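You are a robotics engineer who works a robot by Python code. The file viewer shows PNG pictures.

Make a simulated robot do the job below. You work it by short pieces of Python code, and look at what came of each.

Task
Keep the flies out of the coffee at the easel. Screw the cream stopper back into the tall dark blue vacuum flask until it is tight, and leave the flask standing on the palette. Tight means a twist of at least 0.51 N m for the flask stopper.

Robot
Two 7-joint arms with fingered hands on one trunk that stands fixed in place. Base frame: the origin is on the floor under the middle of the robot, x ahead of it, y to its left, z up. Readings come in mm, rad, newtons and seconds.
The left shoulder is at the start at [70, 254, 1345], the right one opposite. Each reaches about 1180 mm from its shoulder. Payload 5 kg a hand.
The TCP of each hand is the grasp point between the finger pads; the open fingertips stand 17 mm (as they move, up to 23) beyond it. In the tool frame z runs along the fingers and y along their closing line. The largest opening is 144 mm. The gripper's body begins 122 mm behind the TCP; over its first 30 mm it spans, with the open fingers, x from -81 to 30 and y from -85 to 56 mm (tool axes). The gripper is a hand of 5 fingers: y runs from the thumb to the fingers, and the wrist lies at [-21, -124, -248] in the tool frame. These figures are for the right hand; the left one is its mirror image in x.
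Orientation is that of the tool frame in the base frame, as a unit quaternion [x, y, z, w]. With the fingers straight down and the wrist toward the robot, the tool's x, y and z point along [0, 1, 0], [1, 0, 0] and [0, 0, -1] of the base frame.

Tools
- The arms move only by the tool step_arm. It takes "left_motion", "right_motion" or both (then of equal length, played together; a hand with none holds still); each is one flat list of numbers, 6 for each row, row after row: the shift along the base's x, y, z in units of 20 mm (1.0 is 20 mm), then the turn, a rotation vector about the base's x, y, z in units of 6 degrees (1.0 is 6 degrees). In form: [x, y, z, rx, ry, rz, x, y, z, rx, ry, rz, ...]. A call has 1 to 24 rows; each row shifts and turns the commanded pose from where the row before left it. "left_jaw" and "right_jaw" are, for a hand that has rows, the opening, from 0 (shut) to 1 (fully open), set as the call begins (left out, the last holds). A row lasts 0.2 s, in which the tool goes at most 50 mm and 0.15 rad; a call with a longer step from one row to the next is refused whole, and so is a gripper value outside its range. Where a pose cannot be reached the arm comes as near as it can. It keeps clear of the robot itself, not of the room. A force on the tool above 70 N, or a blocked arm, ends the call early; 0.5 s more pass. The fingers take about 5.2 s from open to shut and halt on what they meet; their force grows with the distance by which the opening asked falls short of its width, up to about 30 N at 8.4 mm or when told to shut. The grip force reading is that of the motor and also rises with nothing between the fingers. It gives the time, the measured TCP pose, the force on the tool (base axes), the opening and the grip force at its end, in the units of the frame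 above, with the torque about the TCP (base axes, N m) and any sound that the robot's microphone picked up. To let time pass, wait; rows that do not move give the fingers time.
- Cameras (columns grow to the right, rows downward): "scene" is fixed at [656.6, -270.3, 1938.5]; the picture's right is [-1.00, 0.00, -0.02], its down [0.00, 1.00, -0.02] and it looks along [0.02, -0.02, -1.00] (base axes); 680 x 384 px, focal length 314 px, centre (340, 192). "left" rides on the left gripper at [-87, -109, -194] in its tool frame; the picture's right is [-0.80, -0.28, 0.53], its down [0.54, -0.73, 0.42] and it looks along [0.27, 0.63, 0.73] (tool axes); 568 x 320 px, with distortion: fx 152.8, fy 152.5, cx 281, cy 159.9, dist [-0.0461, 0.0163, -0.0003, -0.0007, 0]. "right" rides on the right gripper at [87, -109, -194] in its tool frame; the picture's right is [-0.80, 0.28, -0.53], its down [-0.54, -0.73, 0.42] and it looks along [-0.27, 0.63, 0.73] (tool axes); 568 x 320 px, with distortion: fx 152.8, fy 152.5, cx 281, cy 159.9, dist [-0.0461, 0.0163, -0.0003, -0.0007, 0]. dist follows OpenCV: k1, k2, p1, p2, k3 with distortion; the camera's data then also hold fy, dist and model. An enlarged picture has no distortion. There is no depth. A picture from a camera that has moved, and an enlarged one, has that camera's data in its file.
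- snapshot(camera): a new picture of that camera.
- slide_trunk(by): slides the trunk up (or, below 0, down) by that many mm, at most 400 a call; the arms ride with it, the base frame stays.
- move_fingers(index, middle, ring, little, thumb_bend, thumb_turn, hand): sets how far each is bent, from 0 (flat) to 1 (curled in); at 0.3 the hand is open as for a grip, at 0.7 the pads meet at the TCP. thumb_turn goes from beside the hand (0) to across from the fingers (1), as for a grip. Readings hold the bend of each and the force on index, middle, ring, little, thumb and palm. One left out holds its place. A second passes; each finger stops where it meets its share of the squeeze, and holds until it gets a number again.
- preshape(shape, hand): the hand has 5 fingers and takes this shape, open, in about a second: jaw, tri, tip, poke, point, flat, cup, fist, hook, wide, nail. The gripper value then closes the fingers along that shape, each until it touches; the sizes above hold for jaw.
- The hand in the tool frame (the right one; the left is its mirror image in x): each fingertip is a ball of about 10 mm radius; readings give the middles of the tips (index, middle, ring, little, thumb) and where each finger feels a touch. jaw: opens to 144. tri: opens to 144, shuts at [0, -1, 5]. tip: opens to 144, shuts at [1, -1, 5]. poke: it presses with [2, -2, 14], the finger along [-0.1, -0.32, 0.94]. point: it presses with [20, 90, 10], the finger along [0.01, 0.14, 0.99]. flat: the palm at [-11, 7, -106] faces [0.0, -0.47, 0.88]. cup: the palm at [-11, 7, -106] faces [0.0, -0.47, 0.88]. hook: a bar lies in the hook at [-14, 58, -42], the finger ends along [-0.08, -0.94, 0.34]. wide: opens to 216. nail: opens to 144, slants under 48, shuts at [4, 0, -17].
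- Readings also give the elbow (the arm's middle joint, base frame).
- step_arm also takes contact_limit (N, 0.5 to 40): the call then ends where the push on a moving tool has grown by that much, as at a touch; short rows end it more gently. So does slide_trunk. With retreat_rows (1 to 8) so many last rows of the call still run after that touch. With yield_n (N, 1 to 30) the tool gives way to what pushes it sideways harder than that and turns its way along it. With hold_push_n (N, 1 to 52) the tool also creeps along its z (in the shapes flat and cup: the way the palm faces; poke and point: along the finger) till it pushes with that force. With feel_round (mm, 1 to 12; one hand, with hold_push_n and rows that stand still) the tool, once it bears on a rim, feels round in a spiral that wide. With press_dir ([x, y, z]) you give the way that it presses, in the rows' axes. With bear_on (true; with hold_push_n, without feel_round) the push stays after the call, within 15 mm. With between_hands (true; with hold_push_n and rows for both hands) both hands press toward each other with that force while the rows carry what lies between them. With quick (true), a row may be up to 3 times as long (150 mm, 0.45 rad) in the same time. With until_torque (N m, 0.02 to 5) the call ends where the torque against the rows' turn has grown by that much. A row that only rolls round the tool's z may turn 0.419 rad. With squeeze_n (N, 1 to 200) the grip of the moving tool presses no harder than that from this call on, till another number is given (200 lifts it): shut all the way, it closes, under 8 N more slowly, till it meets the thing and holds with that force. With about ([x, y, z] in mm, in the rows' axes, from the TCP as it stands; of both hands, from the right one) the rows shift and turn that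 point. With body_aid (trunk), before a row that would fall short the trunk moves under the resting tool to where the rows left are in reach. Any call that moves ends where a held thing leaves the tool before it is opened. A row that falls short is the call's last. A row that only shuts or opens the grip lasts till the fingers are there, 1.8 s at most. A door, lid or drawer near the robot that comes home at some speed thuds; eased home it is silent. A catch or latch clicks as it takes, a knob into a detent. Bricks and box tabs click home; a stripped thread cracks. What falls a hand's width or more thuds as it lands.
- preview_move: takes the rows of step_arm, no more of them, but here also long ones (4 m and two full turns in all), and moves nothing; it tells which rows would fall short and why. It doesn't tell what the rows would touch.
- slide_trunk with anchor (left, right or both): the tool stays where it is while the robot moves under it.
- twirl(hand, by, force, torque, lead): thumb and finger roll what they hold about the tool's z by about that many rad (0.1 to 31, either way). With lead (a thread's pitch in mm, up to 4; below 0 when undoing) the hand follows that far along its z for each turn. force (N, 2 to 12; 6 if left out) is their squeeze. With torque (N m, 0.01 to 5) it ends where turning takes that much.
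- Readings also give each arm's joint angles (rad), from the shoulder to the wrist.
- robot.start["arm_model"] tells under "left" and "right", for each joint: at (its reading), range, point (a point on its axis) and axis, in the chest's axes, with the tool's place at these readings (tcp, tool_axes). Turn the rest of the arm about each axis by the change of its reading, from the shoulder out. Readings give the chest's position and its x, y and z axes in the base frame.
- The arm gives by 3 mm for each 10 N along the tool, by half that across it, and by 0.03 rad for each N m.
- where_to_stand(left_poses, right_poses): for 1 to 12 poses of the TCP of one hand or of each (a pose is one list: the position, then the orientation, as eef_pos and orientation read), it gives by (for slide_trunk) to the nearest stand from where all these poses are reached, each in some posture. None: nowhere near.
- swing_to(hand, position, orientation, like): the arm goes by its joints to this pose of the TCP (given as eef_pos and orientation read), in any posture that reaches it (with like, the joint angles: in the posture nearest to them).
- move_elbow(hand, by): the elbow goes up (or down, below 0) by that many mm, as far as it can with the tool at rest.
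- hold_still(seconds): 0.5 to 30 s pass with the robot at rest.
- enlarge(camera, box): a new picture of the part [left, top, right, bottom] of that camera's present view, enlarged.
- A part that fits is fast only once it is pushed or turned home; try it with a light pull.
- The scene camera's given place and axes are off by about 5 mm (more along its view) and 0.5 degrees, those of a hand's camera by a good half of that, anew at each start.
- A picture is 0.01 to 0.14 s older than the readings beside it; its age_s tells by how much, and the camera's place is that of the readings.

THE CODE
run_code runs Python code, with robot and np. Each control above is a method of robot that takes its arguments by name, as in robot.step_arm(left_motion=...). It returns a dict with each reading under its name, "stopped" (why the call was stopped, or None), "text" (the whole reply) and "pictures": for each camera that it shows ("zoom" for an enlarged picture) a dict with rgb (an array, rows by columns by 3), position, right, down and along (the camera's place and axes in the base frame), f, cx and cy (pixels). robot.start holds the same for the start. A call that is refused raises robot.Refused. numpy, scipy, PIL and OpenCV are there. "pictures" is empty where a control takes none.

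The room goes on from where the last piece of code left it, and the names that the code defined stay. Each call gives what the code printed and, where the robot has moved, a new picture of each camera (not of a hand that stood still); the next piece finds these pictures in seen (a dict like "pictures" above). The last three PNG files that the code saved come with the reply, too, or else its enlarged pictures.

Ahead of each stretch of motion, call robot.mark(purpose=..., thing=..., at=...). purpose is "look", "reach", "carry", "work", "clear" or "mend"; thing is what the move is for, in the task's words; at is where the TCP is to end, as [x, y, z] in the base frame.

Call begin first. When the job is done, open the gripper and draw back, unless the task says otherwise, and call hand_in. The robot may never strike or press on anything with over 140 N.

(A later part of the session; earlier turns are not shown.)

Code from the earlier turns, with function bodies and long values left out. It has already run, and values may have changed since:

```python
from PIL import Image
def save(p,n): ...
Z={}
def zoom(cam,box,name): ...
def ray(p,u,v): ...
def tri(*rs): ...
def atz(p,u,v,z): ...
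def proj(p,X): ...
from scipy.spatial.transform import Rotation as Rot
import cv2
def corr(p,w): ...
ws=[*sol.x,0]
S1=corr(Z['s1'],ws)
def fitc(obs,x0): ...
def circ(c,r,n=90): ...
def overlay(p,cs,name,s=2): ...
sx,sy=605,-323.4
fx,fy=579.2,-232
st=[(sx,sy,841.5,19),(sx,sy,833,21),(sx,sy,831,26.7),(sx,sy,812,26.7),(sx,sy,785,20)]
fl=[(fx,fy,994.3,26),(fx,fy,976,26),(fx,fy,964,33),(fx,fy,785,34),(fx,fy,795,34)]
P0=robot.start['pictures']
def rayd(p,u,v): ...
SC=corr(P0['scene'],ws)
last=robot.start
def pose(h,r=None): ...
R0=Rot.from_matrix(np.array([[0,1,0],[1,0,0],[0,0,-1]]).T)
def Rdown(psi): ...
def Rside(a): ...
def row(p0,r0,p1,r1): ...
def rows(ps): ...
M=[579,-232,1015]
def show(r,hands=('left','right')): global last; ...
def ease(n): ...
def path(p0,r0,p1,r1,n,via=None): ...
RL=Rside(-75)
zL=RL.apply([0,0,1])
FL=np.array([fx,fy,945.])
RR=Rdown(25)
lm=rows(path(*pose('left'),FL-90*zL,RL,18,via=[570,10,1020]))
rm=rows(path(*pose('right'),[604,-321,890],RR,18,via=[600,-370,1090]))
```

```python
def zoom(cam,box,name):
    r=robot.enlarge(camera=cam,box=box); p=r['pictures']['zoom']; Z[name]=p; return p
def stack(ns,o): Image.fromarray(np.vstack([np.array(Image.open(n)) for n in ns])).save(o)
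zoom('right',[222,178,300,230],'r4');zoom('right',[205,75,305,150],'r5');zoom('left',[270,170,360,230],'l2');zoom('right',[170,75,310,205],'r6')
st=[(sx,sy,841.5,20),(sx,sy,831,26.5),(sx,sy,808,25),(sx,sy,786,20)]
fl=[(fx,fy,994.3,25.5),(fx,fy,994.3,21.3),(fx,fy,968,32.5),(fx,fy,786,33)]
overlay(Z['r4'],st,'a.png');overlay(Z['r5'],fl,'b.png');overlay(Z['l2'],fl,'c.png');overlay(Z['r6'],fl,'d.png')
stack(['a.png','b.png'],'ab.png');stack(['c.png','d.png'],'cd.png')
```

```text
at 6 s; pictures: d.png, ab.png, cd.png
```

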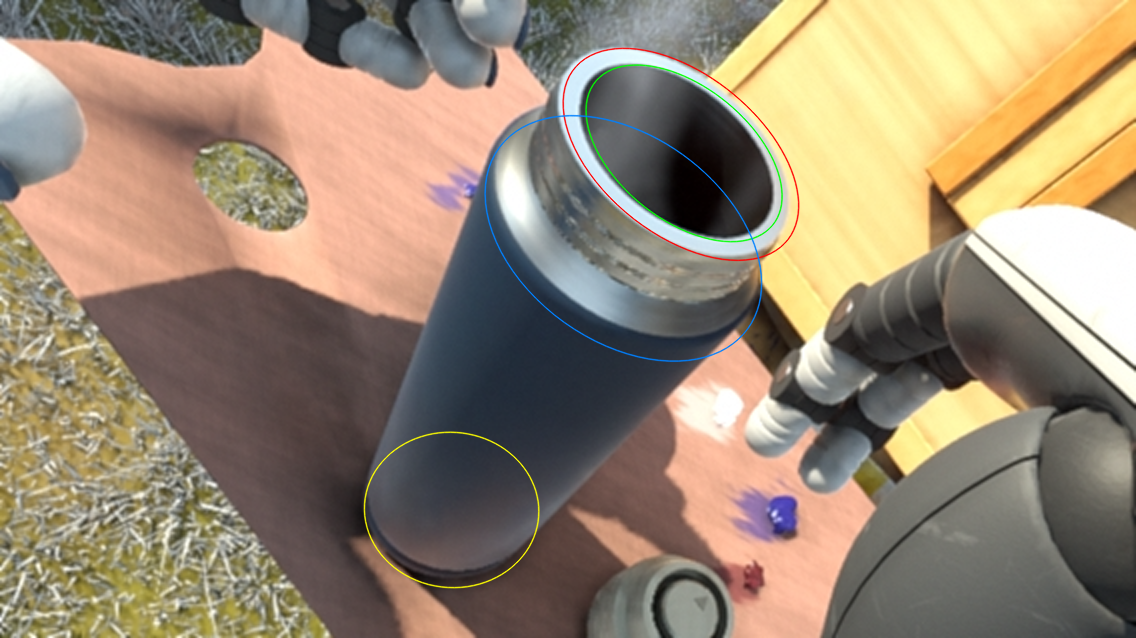

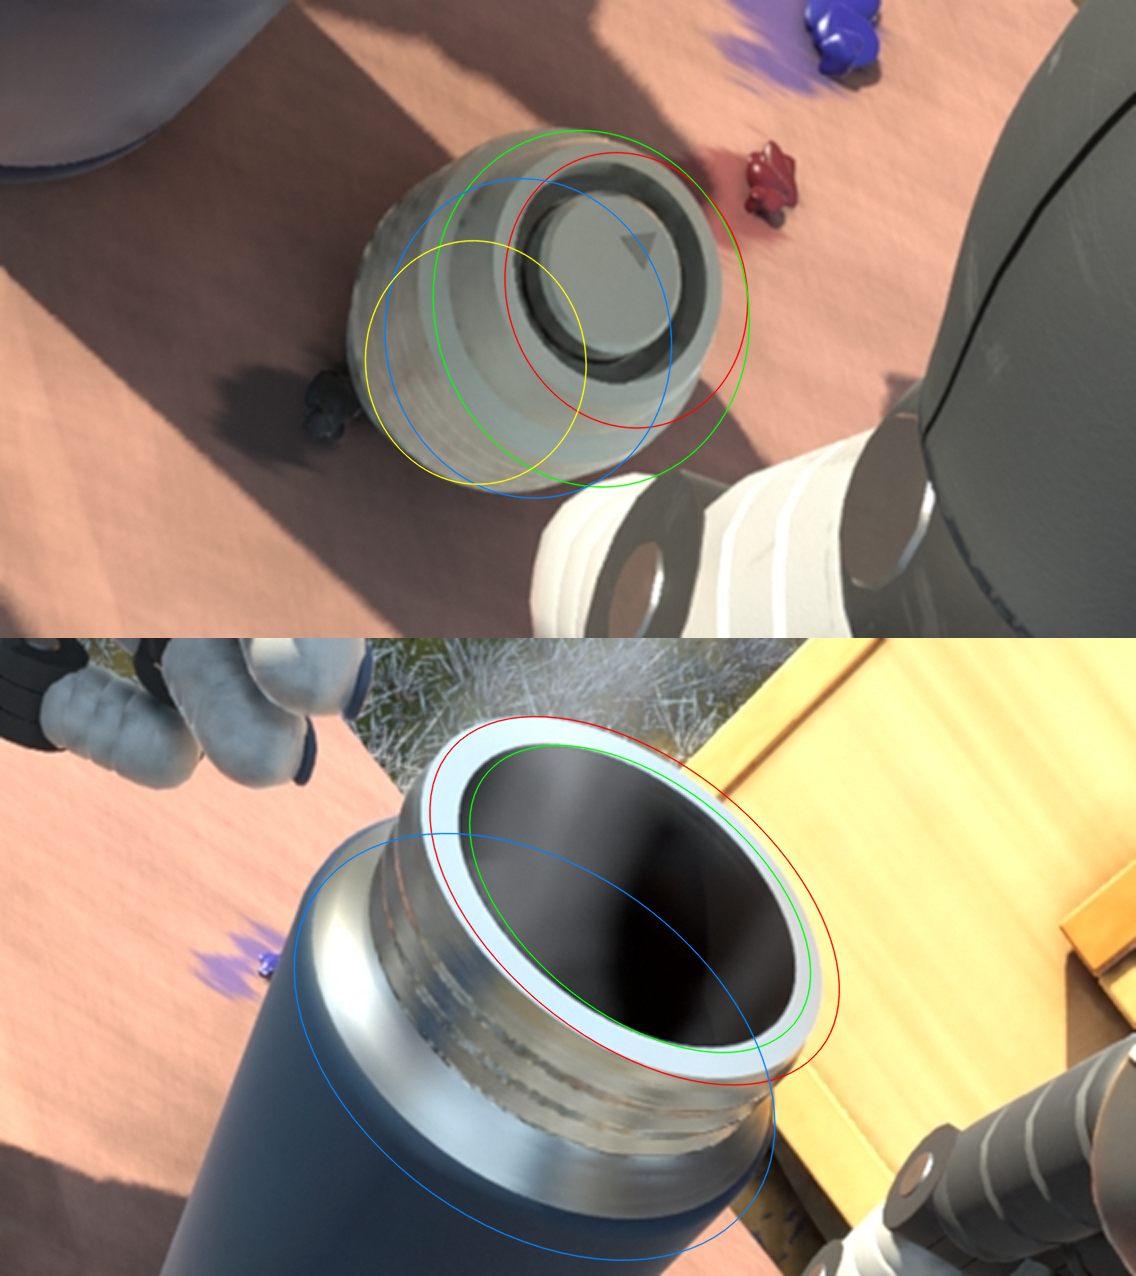

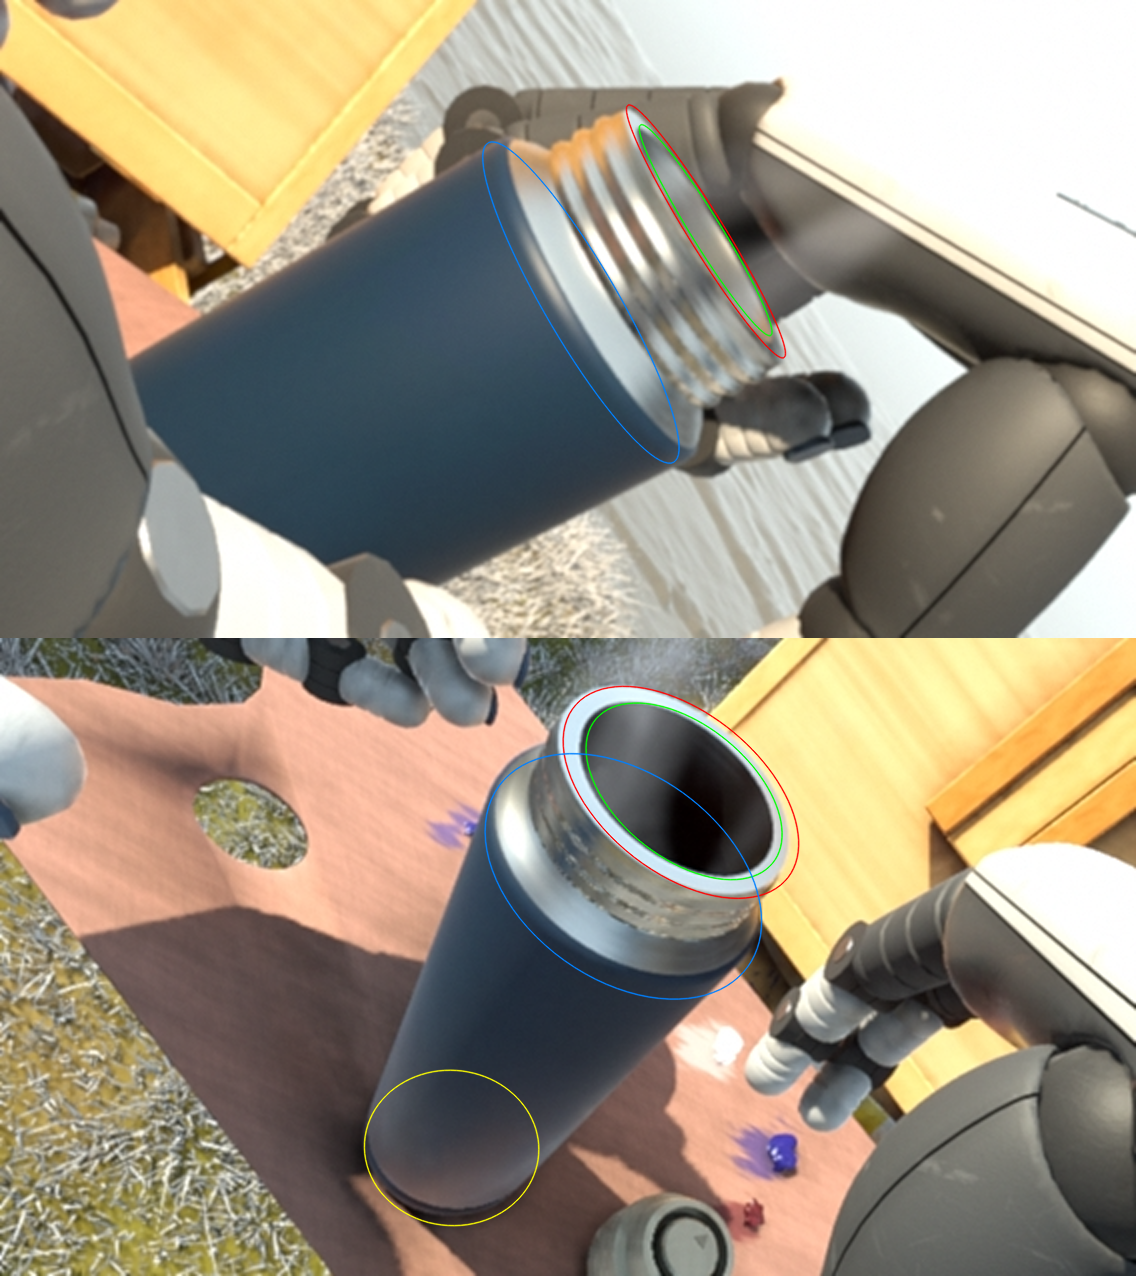

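```python
robot.mark(purpose='reach',thing='cream stopper and vacuum flask',at=[604,-322,826])
FL=np.array([578.5,-231.,944.])
lm=rows(path(pose('left')[0],RL,FL,RL,7))
rm=rows(path(pose('right')[0],RR,[604,-322,826.5],RR,7))
show(robot.step_arm(left_motion=lm,right_motion=rm,left_jaw=0.66,right_jaw=0.54))
zoom('right',[230,150,330,240],'r7');zoom('left',[240,130,380,260],'l3')
overlay(Z['r7'],st,'a.png');overlay(Z['l3'],fl,'b.png');stack(['a.png','b.png'],'ab.png')
import os
os.remove('a.png');os.remove('b.png')
```

```text
t 7.6 stopped None
left [ 578.7 -231.9  945.1] rel [-89.81   0.15  14.88] F [1.3, 0.6, -0.2] M [-0.01, 0.01, -0.02] w 95.3 gf 0.0 ff [0.0, 0.0, 0.1, 0.0, 0.0, 0.1]
   tips [[-7.6, 56.7, 6.4], [14.7, 57.6, 5.4], [39.1, 59.2, 0.2], [60.0, 56.1, -16.0], [0.0, -59.1, 4.2]] q [-0.134, -0.026, -0.616, 1.857, 0.272, -0.206, 1.206]
right [ 601.8 -321.1  826. ] rel [-0.16  0.03 24.91] F [0.2, -0.1, -0.5] M [0.01, 0.04, 0.0] w 77.1 gf 0.0 ff [0.0, 0.0, 0.0, 0.0, 0.1, 0.0]
   tips [[11.7, 49.0, 6.0], [-13.2, 49.0, 4.5], [-34.8, -9.7, -78.7], [-52.0, -12.1, -88.2], [0.9, -49.8, 4.1]] q [0.126, 0.972, -0.449, 2.07, 0.754, -0.995, 0.264]
  * left joints allow a turn about the tool's z of [5.061, -0.175]
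  * right joints allow a turn about the tool's z of [2.094, -3.491]
at 8 s; pictures: scene, right, left, ab.png
```

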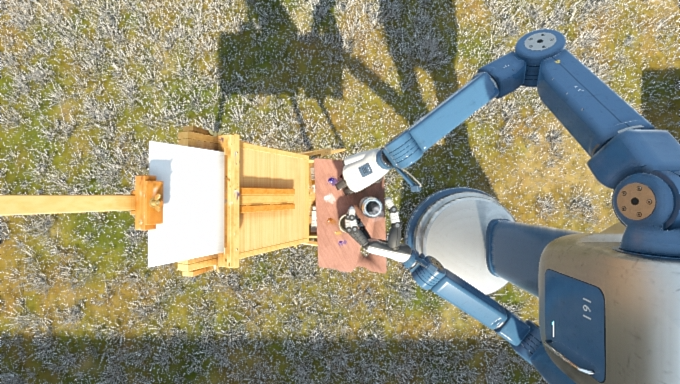

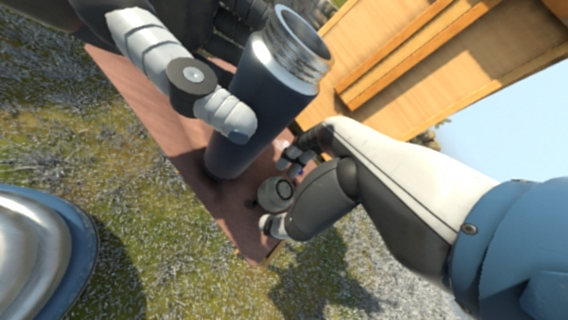

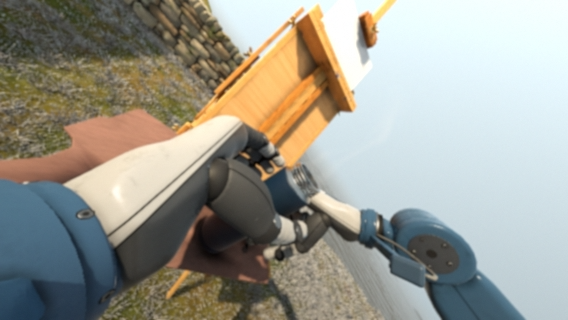

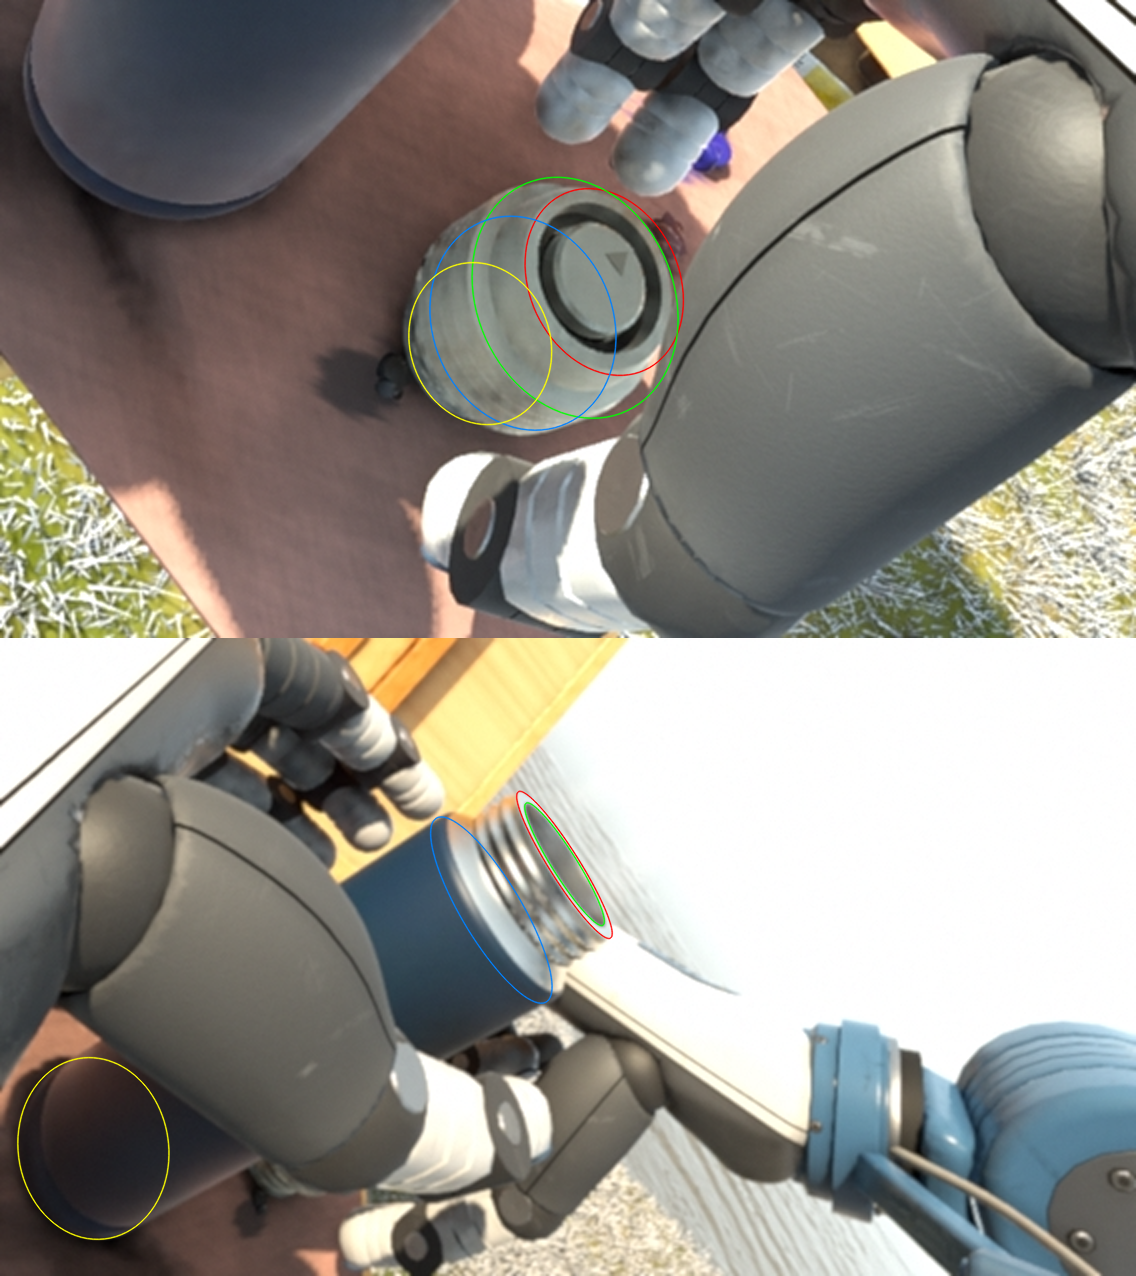

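```python
r=robot.step_arm(left_motion=[0]*6,right_motion=[0]*6,left_jaw=0,right_jaw=0);show(r)
zoom('right',[230,150,330,240],'r8');zoom('left',[200,130,380,275],'l4')
def two(p,a,q,b):
    overlay(p,a,'a.png');overlay(q,b,'b.png');stack(['a.png','b.png'],'ab.png');os.remove('a.png');os.remove('b.png')
two(Z['r8'],st,Z['l4'],fl)
```

```text
t 10.1 stopped None
left [ 578.9 -232.3  944.9] rel [-90.26  -0.2   15.06] F [0.4, 0.5, 0.8] M [0.03, -0.2, 0.02] w 53.3 gf 29.9 ff [15.7, 9.2, 5.2, 1.3, 29.1, 0.0]
   tips [[-8.2, 36.4, 5.9], [15.6, 37.3, 6.0], [38.6, 36.8, 0.2], [59.8, 33.9, -17.6], [-1.2, -41.3, 4.1]] q [-0.131, -0.024, -0.618, 1.852, 0.274, -0.188, 1.204]
right [ 601.8 -321.3  825.8] rel [ 0.    0.   24.91] F [0.0, -0.1, -0.8] M [0.0, 0.02, 0.02] w 41.1 gf 30.3 ff [13.7, 13.3, 0.0, 0.1, 28.2, 0.1]
   tips [[13.5, 30.0, 6.0], [-13.6, 30.3, 4.9], [-35.1, -8.9, -88.4], [-52.4, -10.3, -97.7], [-0.4, -35.6, 4.8]] q [0.126, 0.972, -0.45, 2.07, 0.754, -0.995, 0.264]
  * left_mean force [0.02, -0.15, -0.1]
  * left_touch [[-8.6, 30.0, 4.7], [15.8, 29.1, 4.9], [38.4, 28.7, -0.2], [59.8, 26.9, -14.8], [-1.2, -34.0, 1.2]]
  * right_mean force [0.04, 0.13, 0.16]
  * right_touch [[10.0, 23.4, 6.9], [-11.3, 23.3, 5.3], None, None, [1.2, -27.7, 4.3]]
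  * left joints allow a turn about the tool's z of [5.061, -0.175]
  * right joints allow a turn about the tool's z of [2.094, -3.491]
at 10 s; pictures: scene, right, left, ab.png
```

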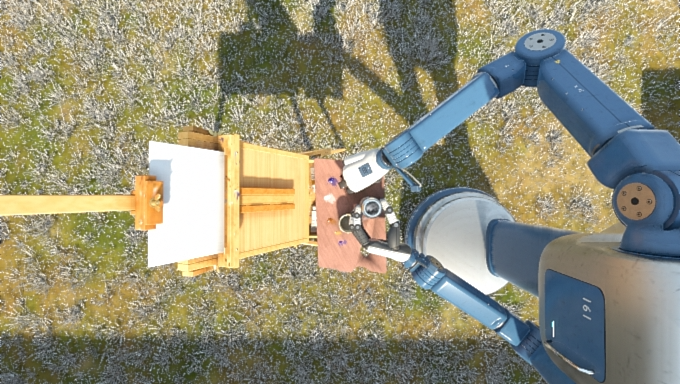

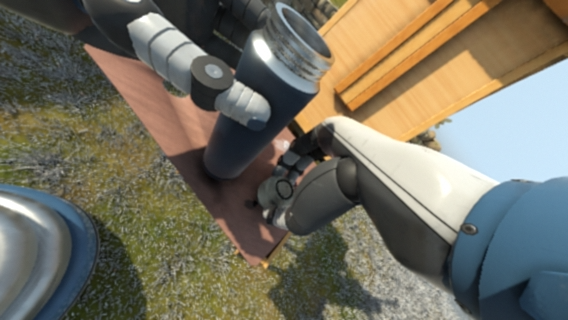

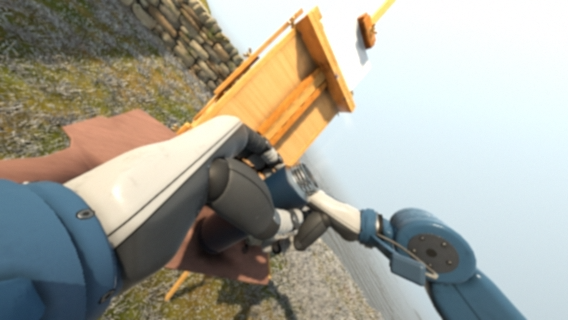

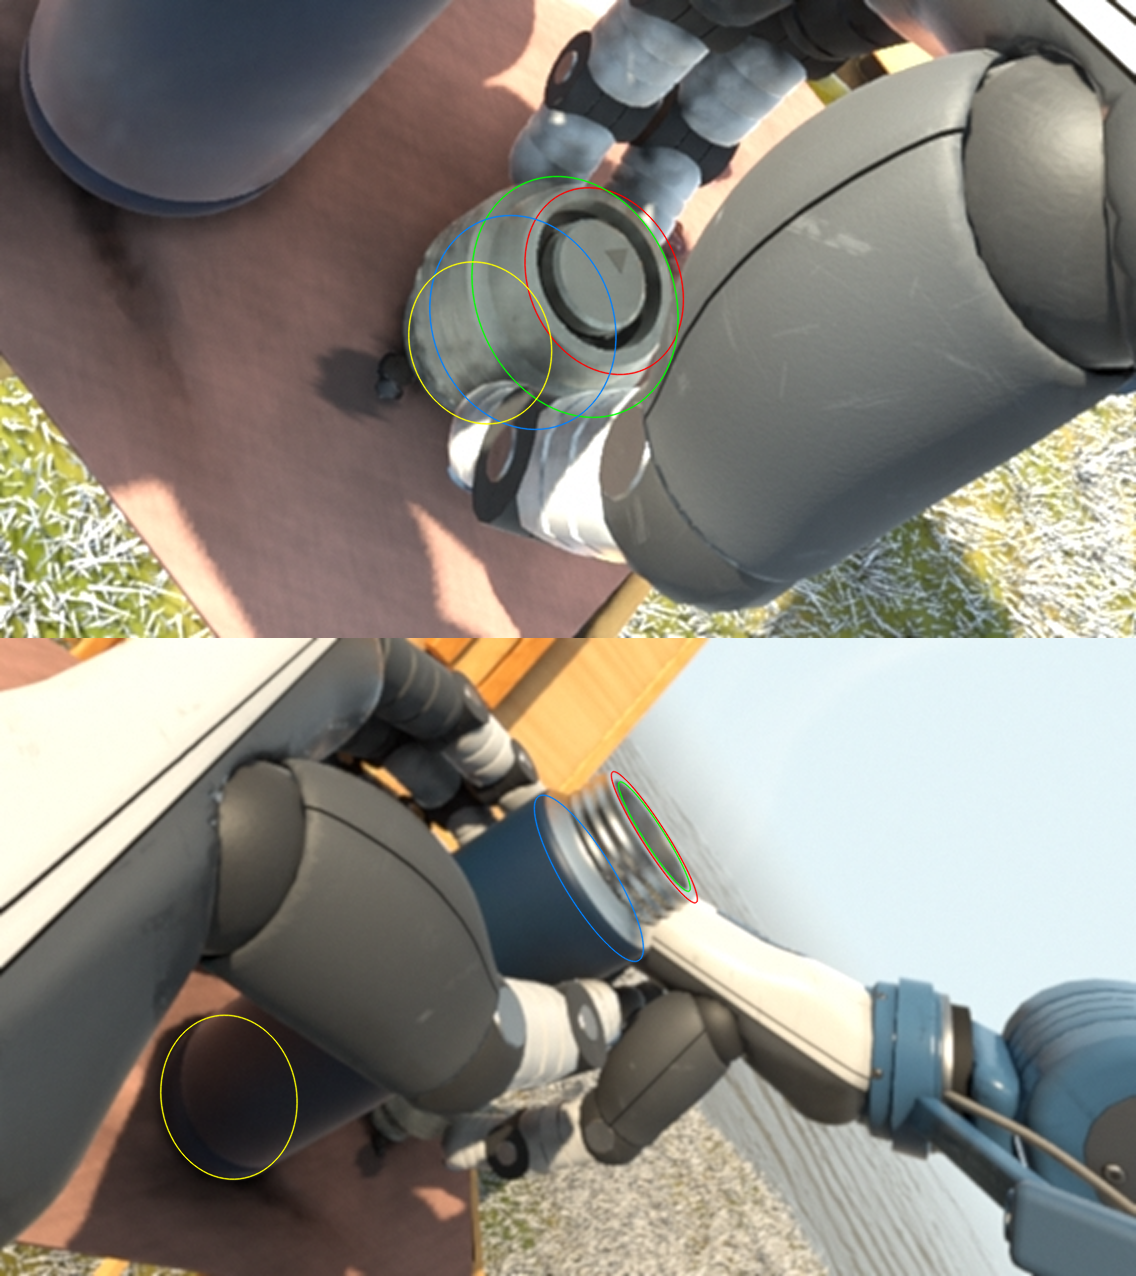

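```python
p0=pose('right')[0]
dpsi=np.array([0,1,2,3,5,7]+[8.4]*15+[6,3.5,1.5]);psi=25+np.concatenate([[0],np.cumsum(dpsi)])
dz=np.array([6,16,28,34,34,34,30,24,16,10,6,2,0,0,0,0,-1,-2,-3,-4,-4,-3,-2,-1]);zz=p0[2]+np.concatenate([[0],np.cumsum(dz)])
coff=np.array([-0.55,-1.1,0])
tgt=np.array([578.,-231.5,0])-Rdown(psi[-1]).apply(coff)
u=np.clip((np.arange(25)-7)/15,0,1);u=u*u*(3-2*u)
ps=[(np.array([*(p0[:2]+(tgt[:2]-p0[:2])*a),z]),Rdown(s)) for a,z,s in zip(u,zz,psi)]
rm=rows(ps);t=robot.preview_move(right_motion=rm)['text'];print(psi[-1],ps[-1][0],t)
if t.startswith('every'):
    robot.mark(purpose='carry',thing='cream stopper',at=[float(tgt[0]),float(tgt[1]),1016])
    show(robot.step_arm(right_motion=rm))
    zoom('right',[225,160,315,250],'r9');zoom('left',[275,135,375,215],'l5')
    def stm():
        p,R=pose('right');c=p+R.apply(coff)
        return [(c[0],c[1],c[2]+15.5,20),(c[0],c[1],c[2]+5,26.5),(c[0],c[1],c[2]-18,25),(c[0],c[1],c[2]-40,20)]
    two(Z['r9'],stm()+fl[:2],Z['l5'],stm()+fl[:2])
```

```text
180.00000000000003 [ 576.9  -232.05 1045.8 ] every row is in reach
right fingertips at the last pose, as now bent (base frame): [[548.0, -245.0, 1040.0], [548.0, -219.0, 1041.0], [587.0, -197.0, 1135.0], [588.0, -180.0, 1144.0], [613.0, -232.0, 1042.0]]
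t 15.4 stopped None
left [ 578.7 -232.1  945. ] rel [-9.011e+01  1.000e-02  1.495e+01] F [-0.4, 1.1, -0.5] M [0.06, -0.09, 0.0] w 51.8 gf 30.1 ff [15.7, 8.8, 3.8, 1.8, 28.7, 0.0]
   tips [[-8.3, 35.8, 6.1], [15.9, 36.1, 5.6], [38.6, 36.8, 0.2], [61.4, 33.9, -17.3], [0.4, -42.0, 3.7]] q [-0.134, -0.026, -0.618, 1.854, 0.274, -0.194, 1.204]
right [ 576.8 -232.4 1046.9] rel [-8.0e-02 -8.0e-02 -1.8e+02] F [0.3, 1.4, -0.2] M [0.01, -0.02, 0.03] w 40.7 gf 30.1 ff [13.6, 13.3, 0.0, 0.0, 28.2, 0.0]
   tips [[13.5, 30.0, 6.0], [-13.6, 30.3, 4.9], [-35.4, -5.9, -93.2], [-51.6, -7.9, -100.0], [-0.4, -35.6, 4.8]] q [1.48, 0.761, -1.55, 1.752, 2.053, -1.881, -2.072]
  * left_touch [[-8.4, 29.5, 5.7], [15.3, 28.8, 5.6], [39.2, 28.9, -0.2], [61.5, 28.0, -15.3], [-0.6, -34.6, 1.6]]
  * right_touch [[10.8, 22.3, 6.1], [-11.2, 23.2, 5.7], None, None, [1.4, -27.5, 4.6]]
  * right joints allow a turn about the tool's z of [4.712, -1.047]
at 15 s; pictures: scene, right, ab.png
```

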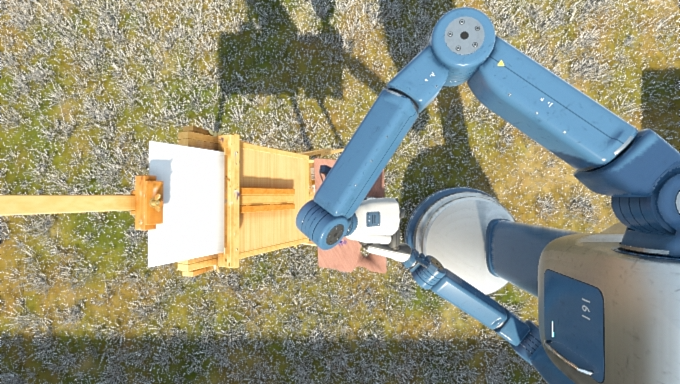

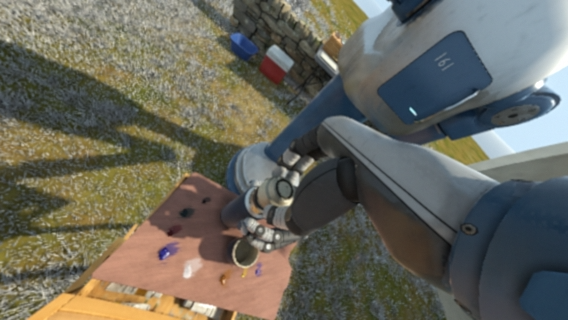

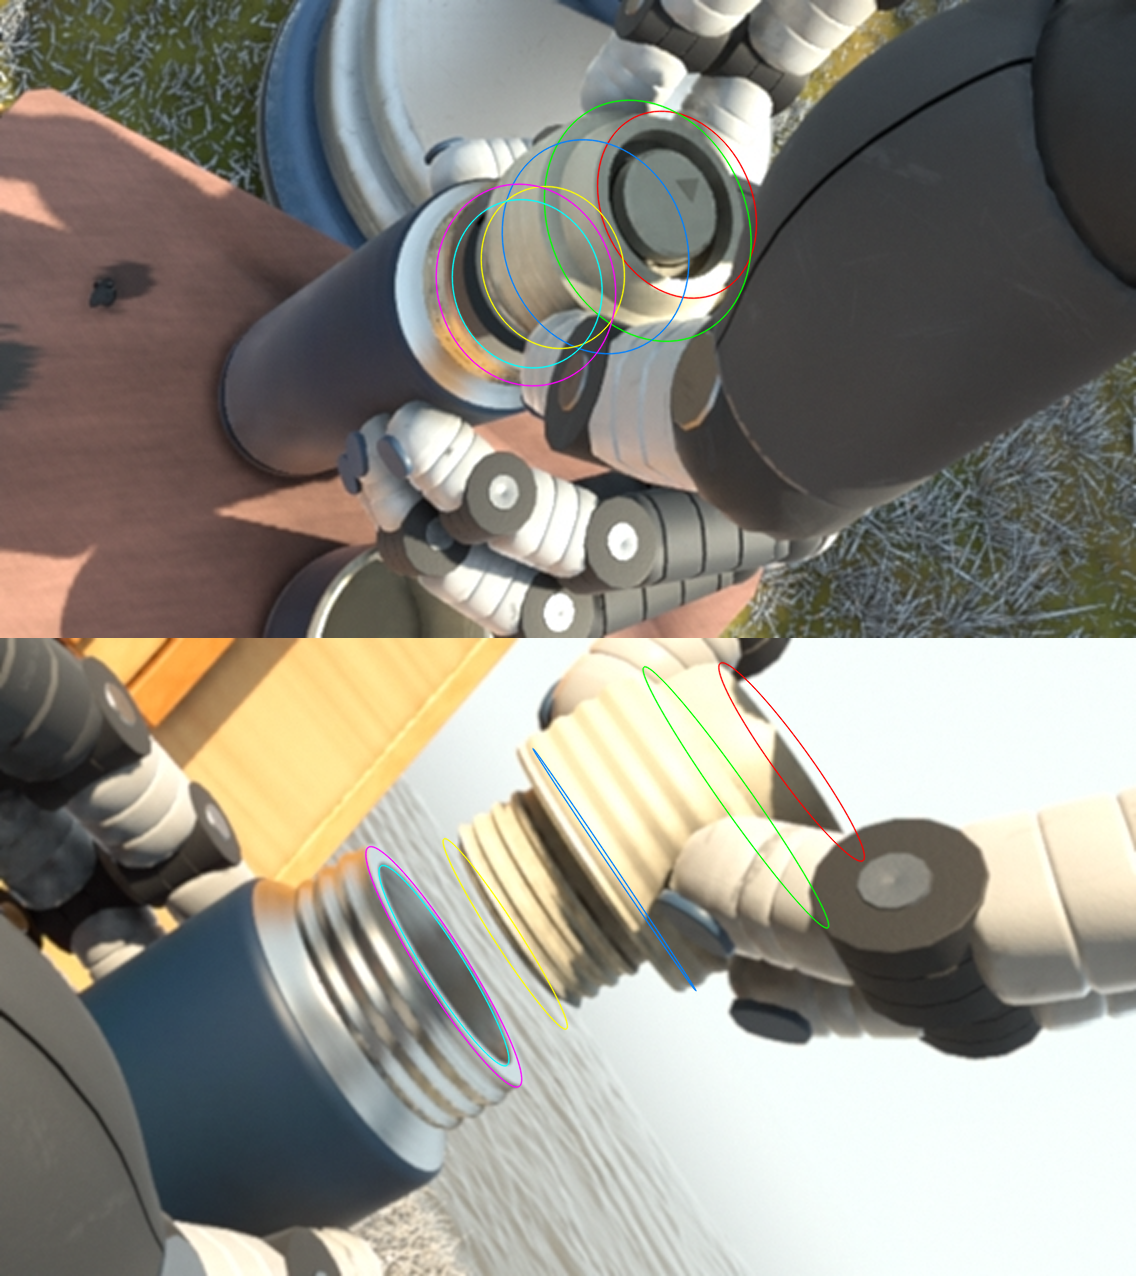

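```python
zoom('right',[238,172,302,224],'r10');zoom('left',[290,145,345,200],'l6')
def up(p,n,s=2): Image.fromarray(cv2.resize(np.asarray(p['rgb']).astype('uint8'),None,fx=s,fy=s,interpolation=cv2.INTER_CUBIC)).save(n)
def rect(p,c,n,half=45,s=10,horiz=False):
    # resample onto a plane through c: vertical plane facing the camera, or a horizontal one
    c=np.array(c,float)
    if horiz: e1=np.array([1.,0,0]);e2=np.array([0,-1.,0])
    else:
        d=c-p['position'];d[2]=0;d/=np.linalg.norm(d);e1=np.array([d[1],-d[0],0]);e2=np.array([0,0,-1.])
    g=(np.arange(2*half*s)/s-half);U,V=np.meshgrid(g,g)
    uv=proj(p,c+U[...,None]*e1+V[...,None]*e2).astype('float32')-0.5
    im=cv2.remap(np.asarray(p['rgb']).astype('uint8'),uv[...,0],uv[...,1],cv2.INTER_CUBIC)
    for k in range(-40,41,10):
        a=(k+half)*s;col=(255,0,0) if k==0 else (0,200,0)
        im[::4,a]=col;im[a,::4]=col
    Image.fromarray(im).save(n);print(n,'e1',e1.round(3))
rect(Z['l5'],[579,-232,1020],'lv.png',half=50,s=9)
rect(Z['r10'],[579,-232,994.3],'rh.png',half=50,s=9,horiz=True)
rect(Z['r10'],[579,-232,1020],'rv.png',half=70,s=7)
for nm,a,b in[('mouth',(367,850),(520,1085)),('plug',(459,826),(578,1005)),('flange',(519,750),(682,991))]:
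    az=[np.arctan2(*ray(Z['l5'],u/2,(v-638)/2)[1][[1,0]]) for u,v in(a,b)]
    print(nm,np.mean(az)*222,np.diff(az)*111)
print(Z['r10']['position'],Z['l5']['position'])
```

```text
lv.png e1 [-0.715 -0.699  0.   ]
rh.png e1 [1. 0. 0.]
rv.png e1 [0.623 0.782 0.   ]
mouth -176.88528033626537 [-25.30274665]
plug -176.08480474312276 [-19.06502796]
flange -176.50526729454296 [-25.20708158]
[ 688.9 -319.5 1239.2] [ 423.7  -73.2 1031.8]
at 15 s; pictures: lv.png, rh.png, rv.png
```

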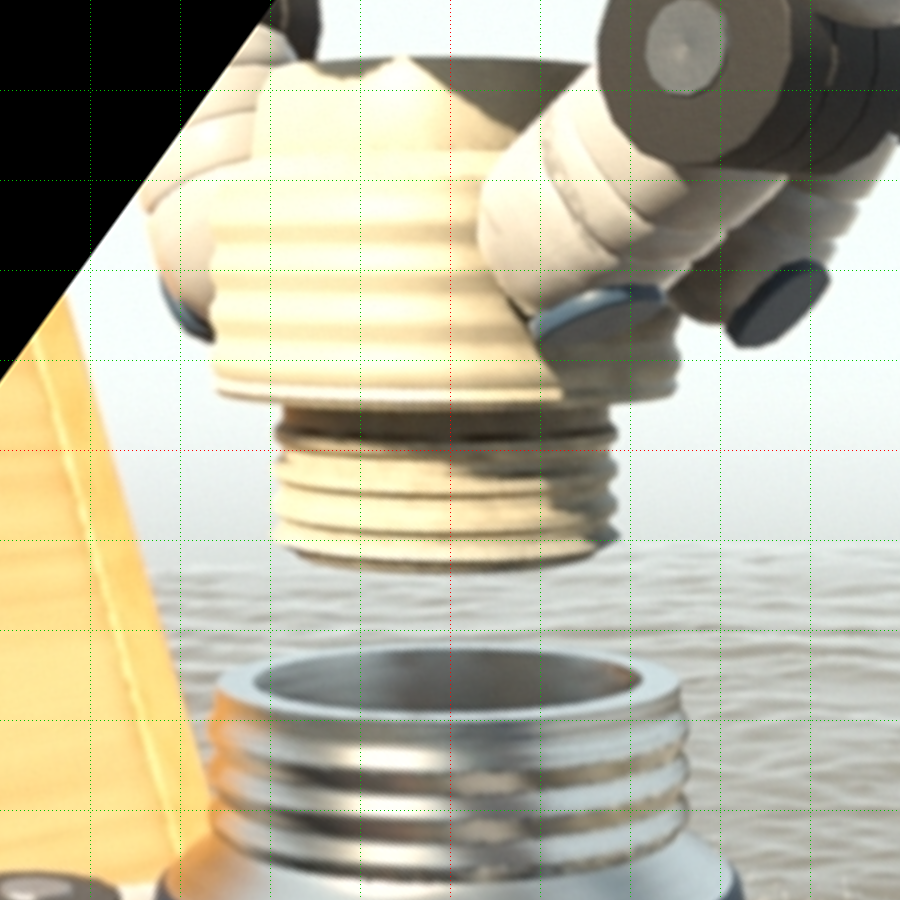

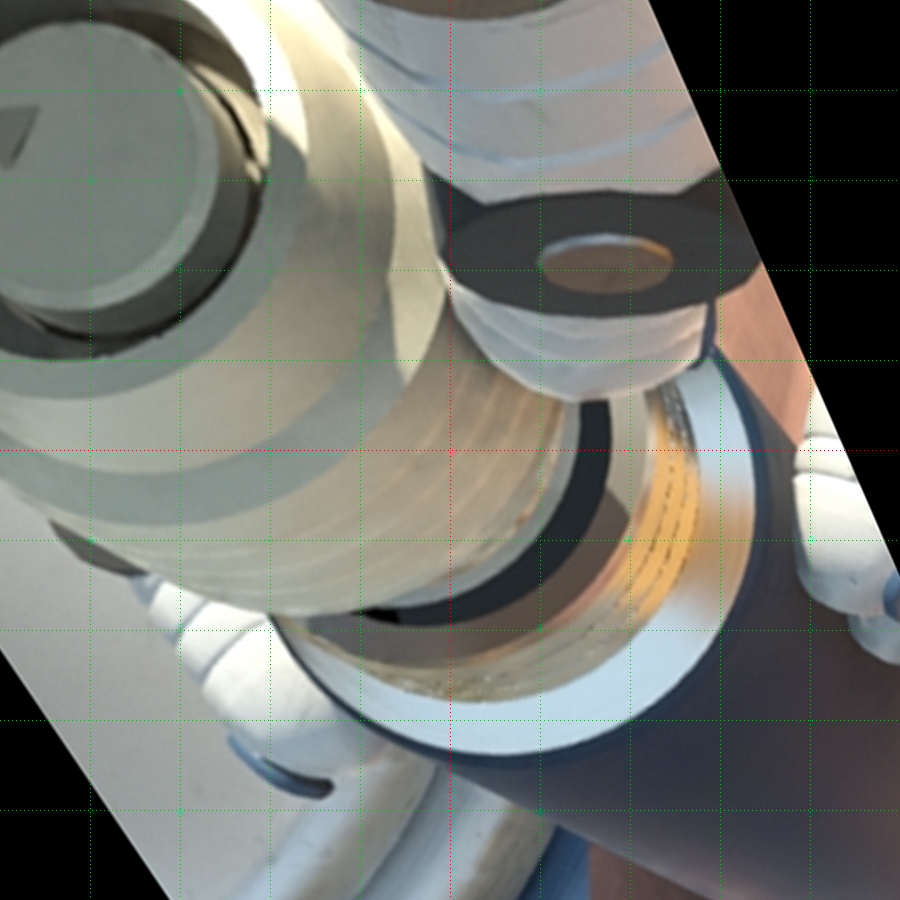

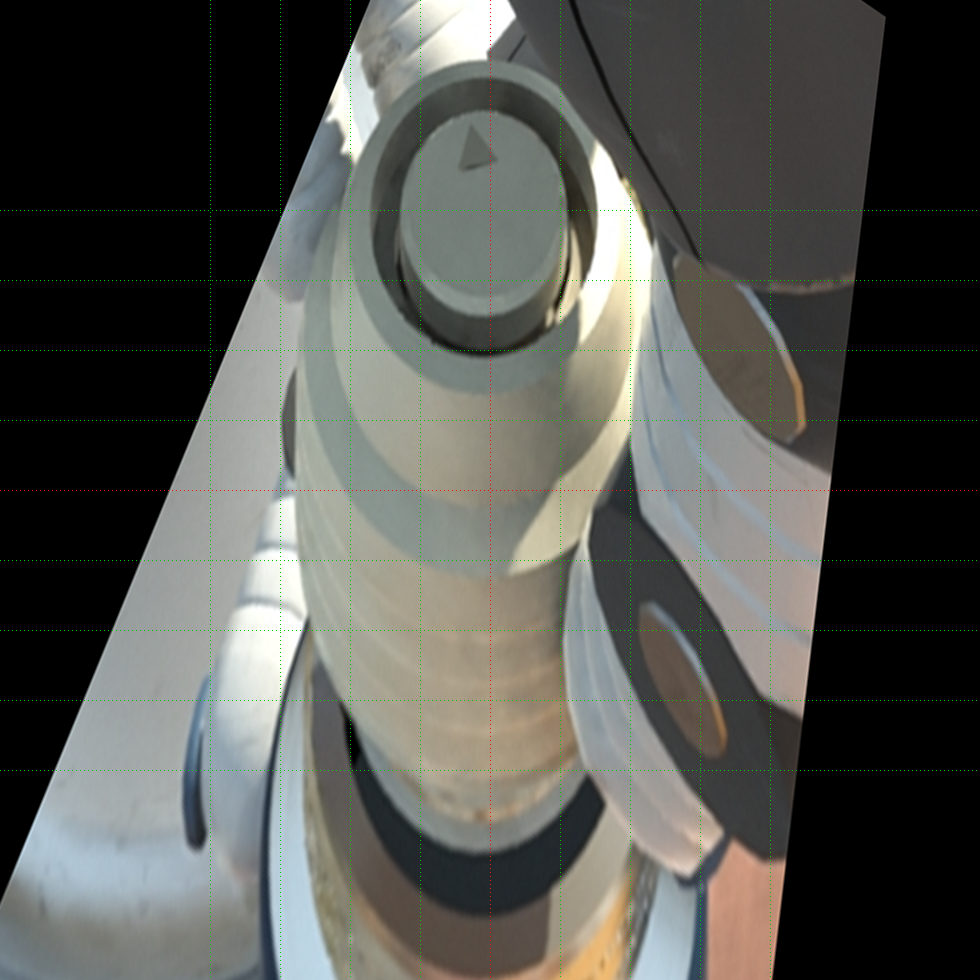

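```python
zoom('left',[312,150,382,210],'l7');zoom('right',[240,170,305,226],'r11')
rect(Z['l7'],[579,-232,1035],'lv.png',half=45,s=11)
rect(Z['r11'],[560,-217,994.3],'rh.png',half=65,s=8,horiz=True)
rect(Z['r7'],[605,-323.4,825],'rg.png',half=45,s=11,horiz=True)
print(Z['r7']['position'],Z['r4']['position'])
```

```text
lv.png e1 [-0.715 -0.699  0.   ]
rh.png e1 [1. 0. 0.]
rg.png e1 [1. 0. 0.]
[ 466.9 -289.1 1020.3] [ 468.2 -286.4 1085.2]
at 15 s; pictures: lv.png, rh.png, rg.png
```

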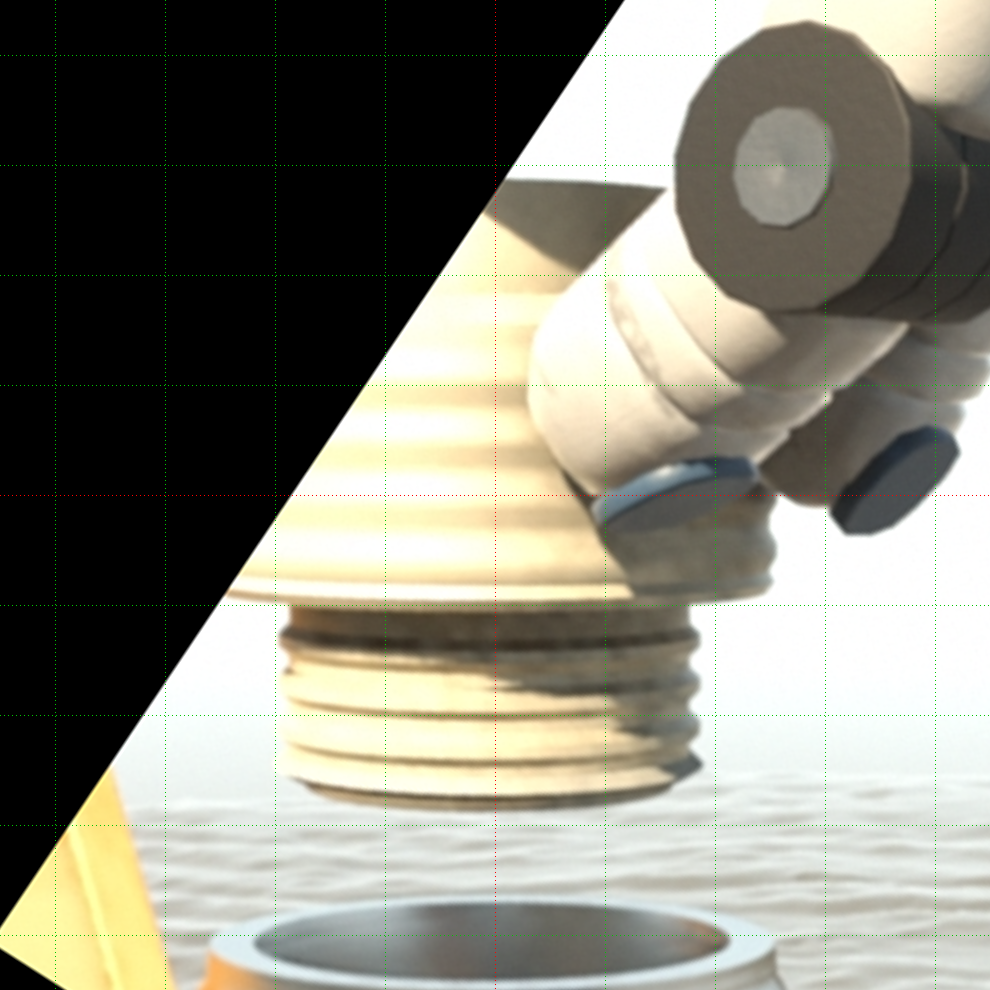

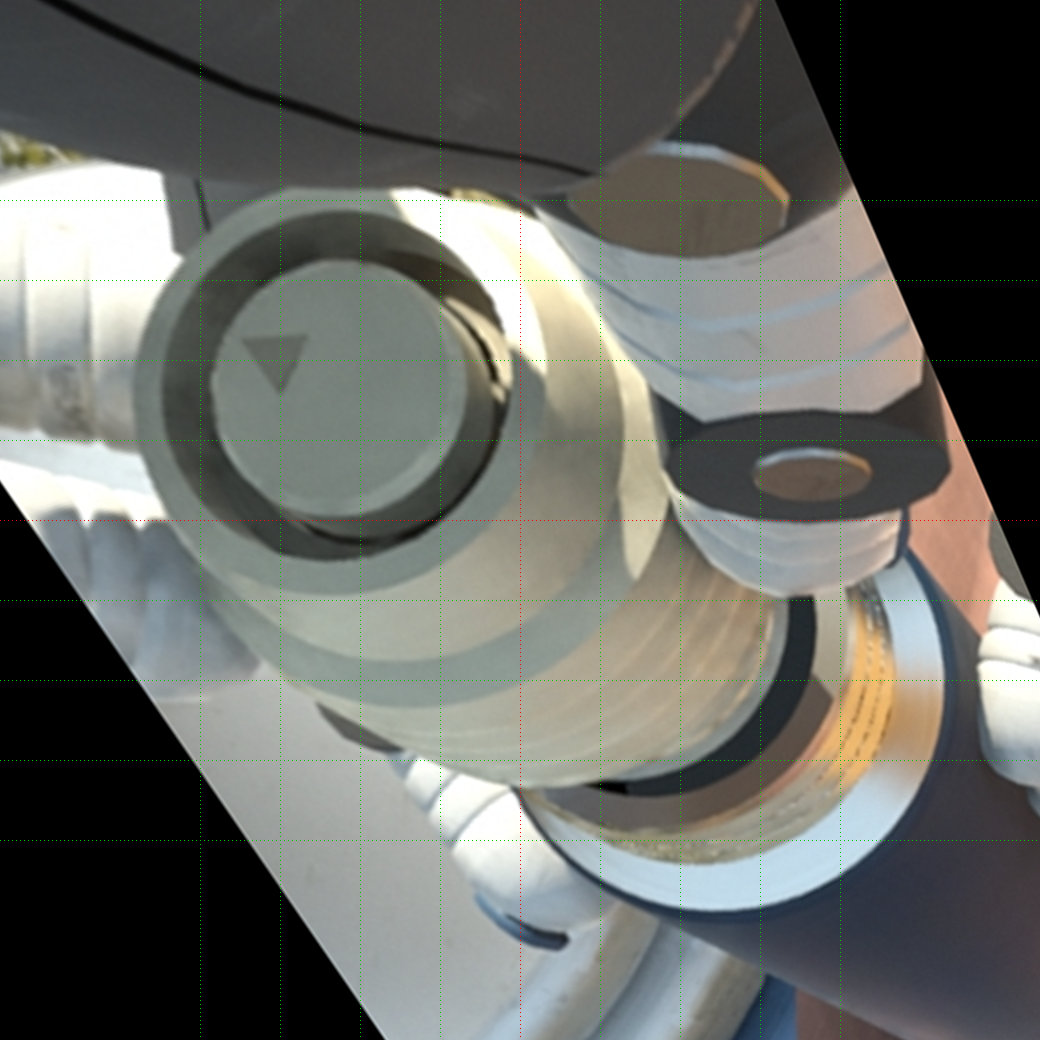

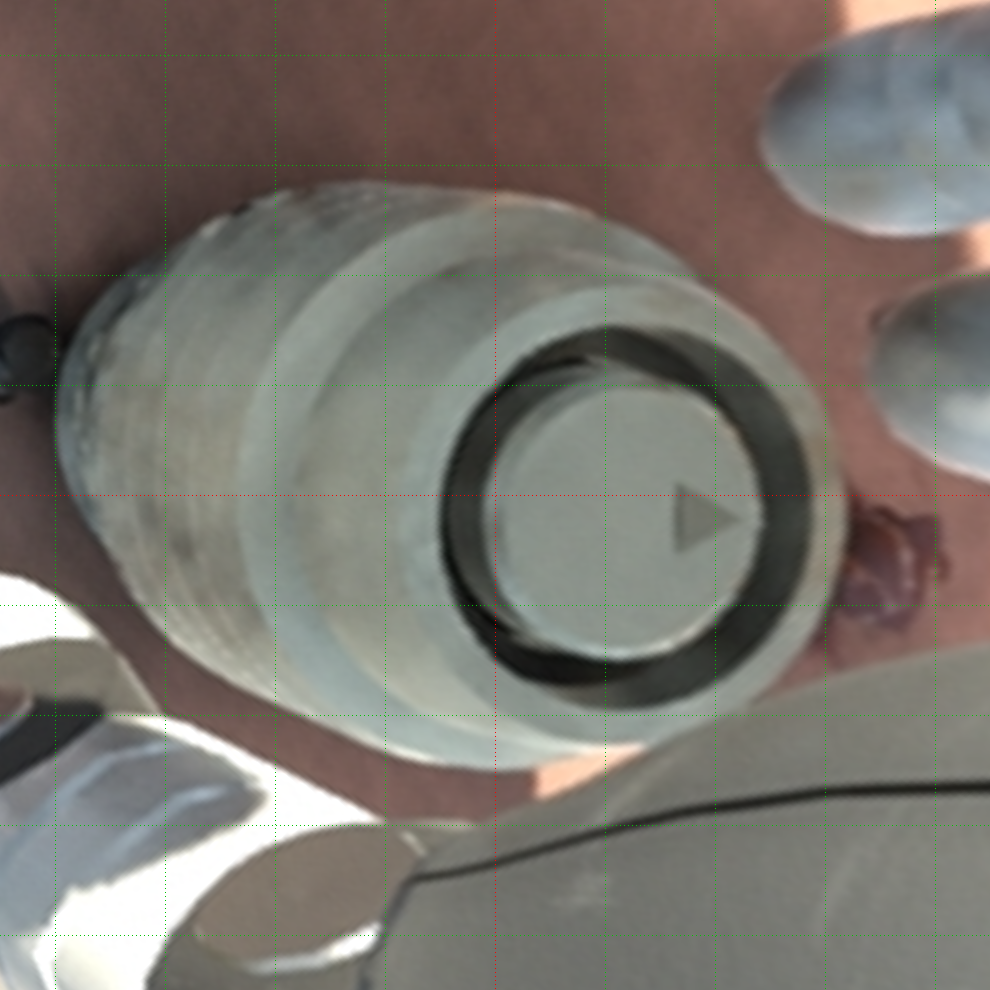

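```python
zoom('right',[145,175,295,295],'r12');zoom('left',[200,130,380,275],'l8')
bl=[(712.5,-325.9,789.7,3),(674.3,-338.7,789.4,3),(717.8,-180.6,789.3,3),(650.5,-172.8,850,33)]
two(Z['r12'],fl+bl,Z['l8'],fl)
a=np.asarray(Z['l4']['rgb']).astype(float).mean(2);b=np.asarray(Z['l8']['rgb']).astype(float).mean(2)
Image.fromarray(cv2.resize(np.dstack([a,b,b]).astype('uint8'),None,fx=2,fy=2)).save('df.png')
rect(Z['r5'],[579,-232,994.3],'rh.png',half=45,s=9,horiz=True)
```

```text
rh.png e1 [1. 0. 0.]
at 15 s; pictures: ab.png, df.png, rh.png
```

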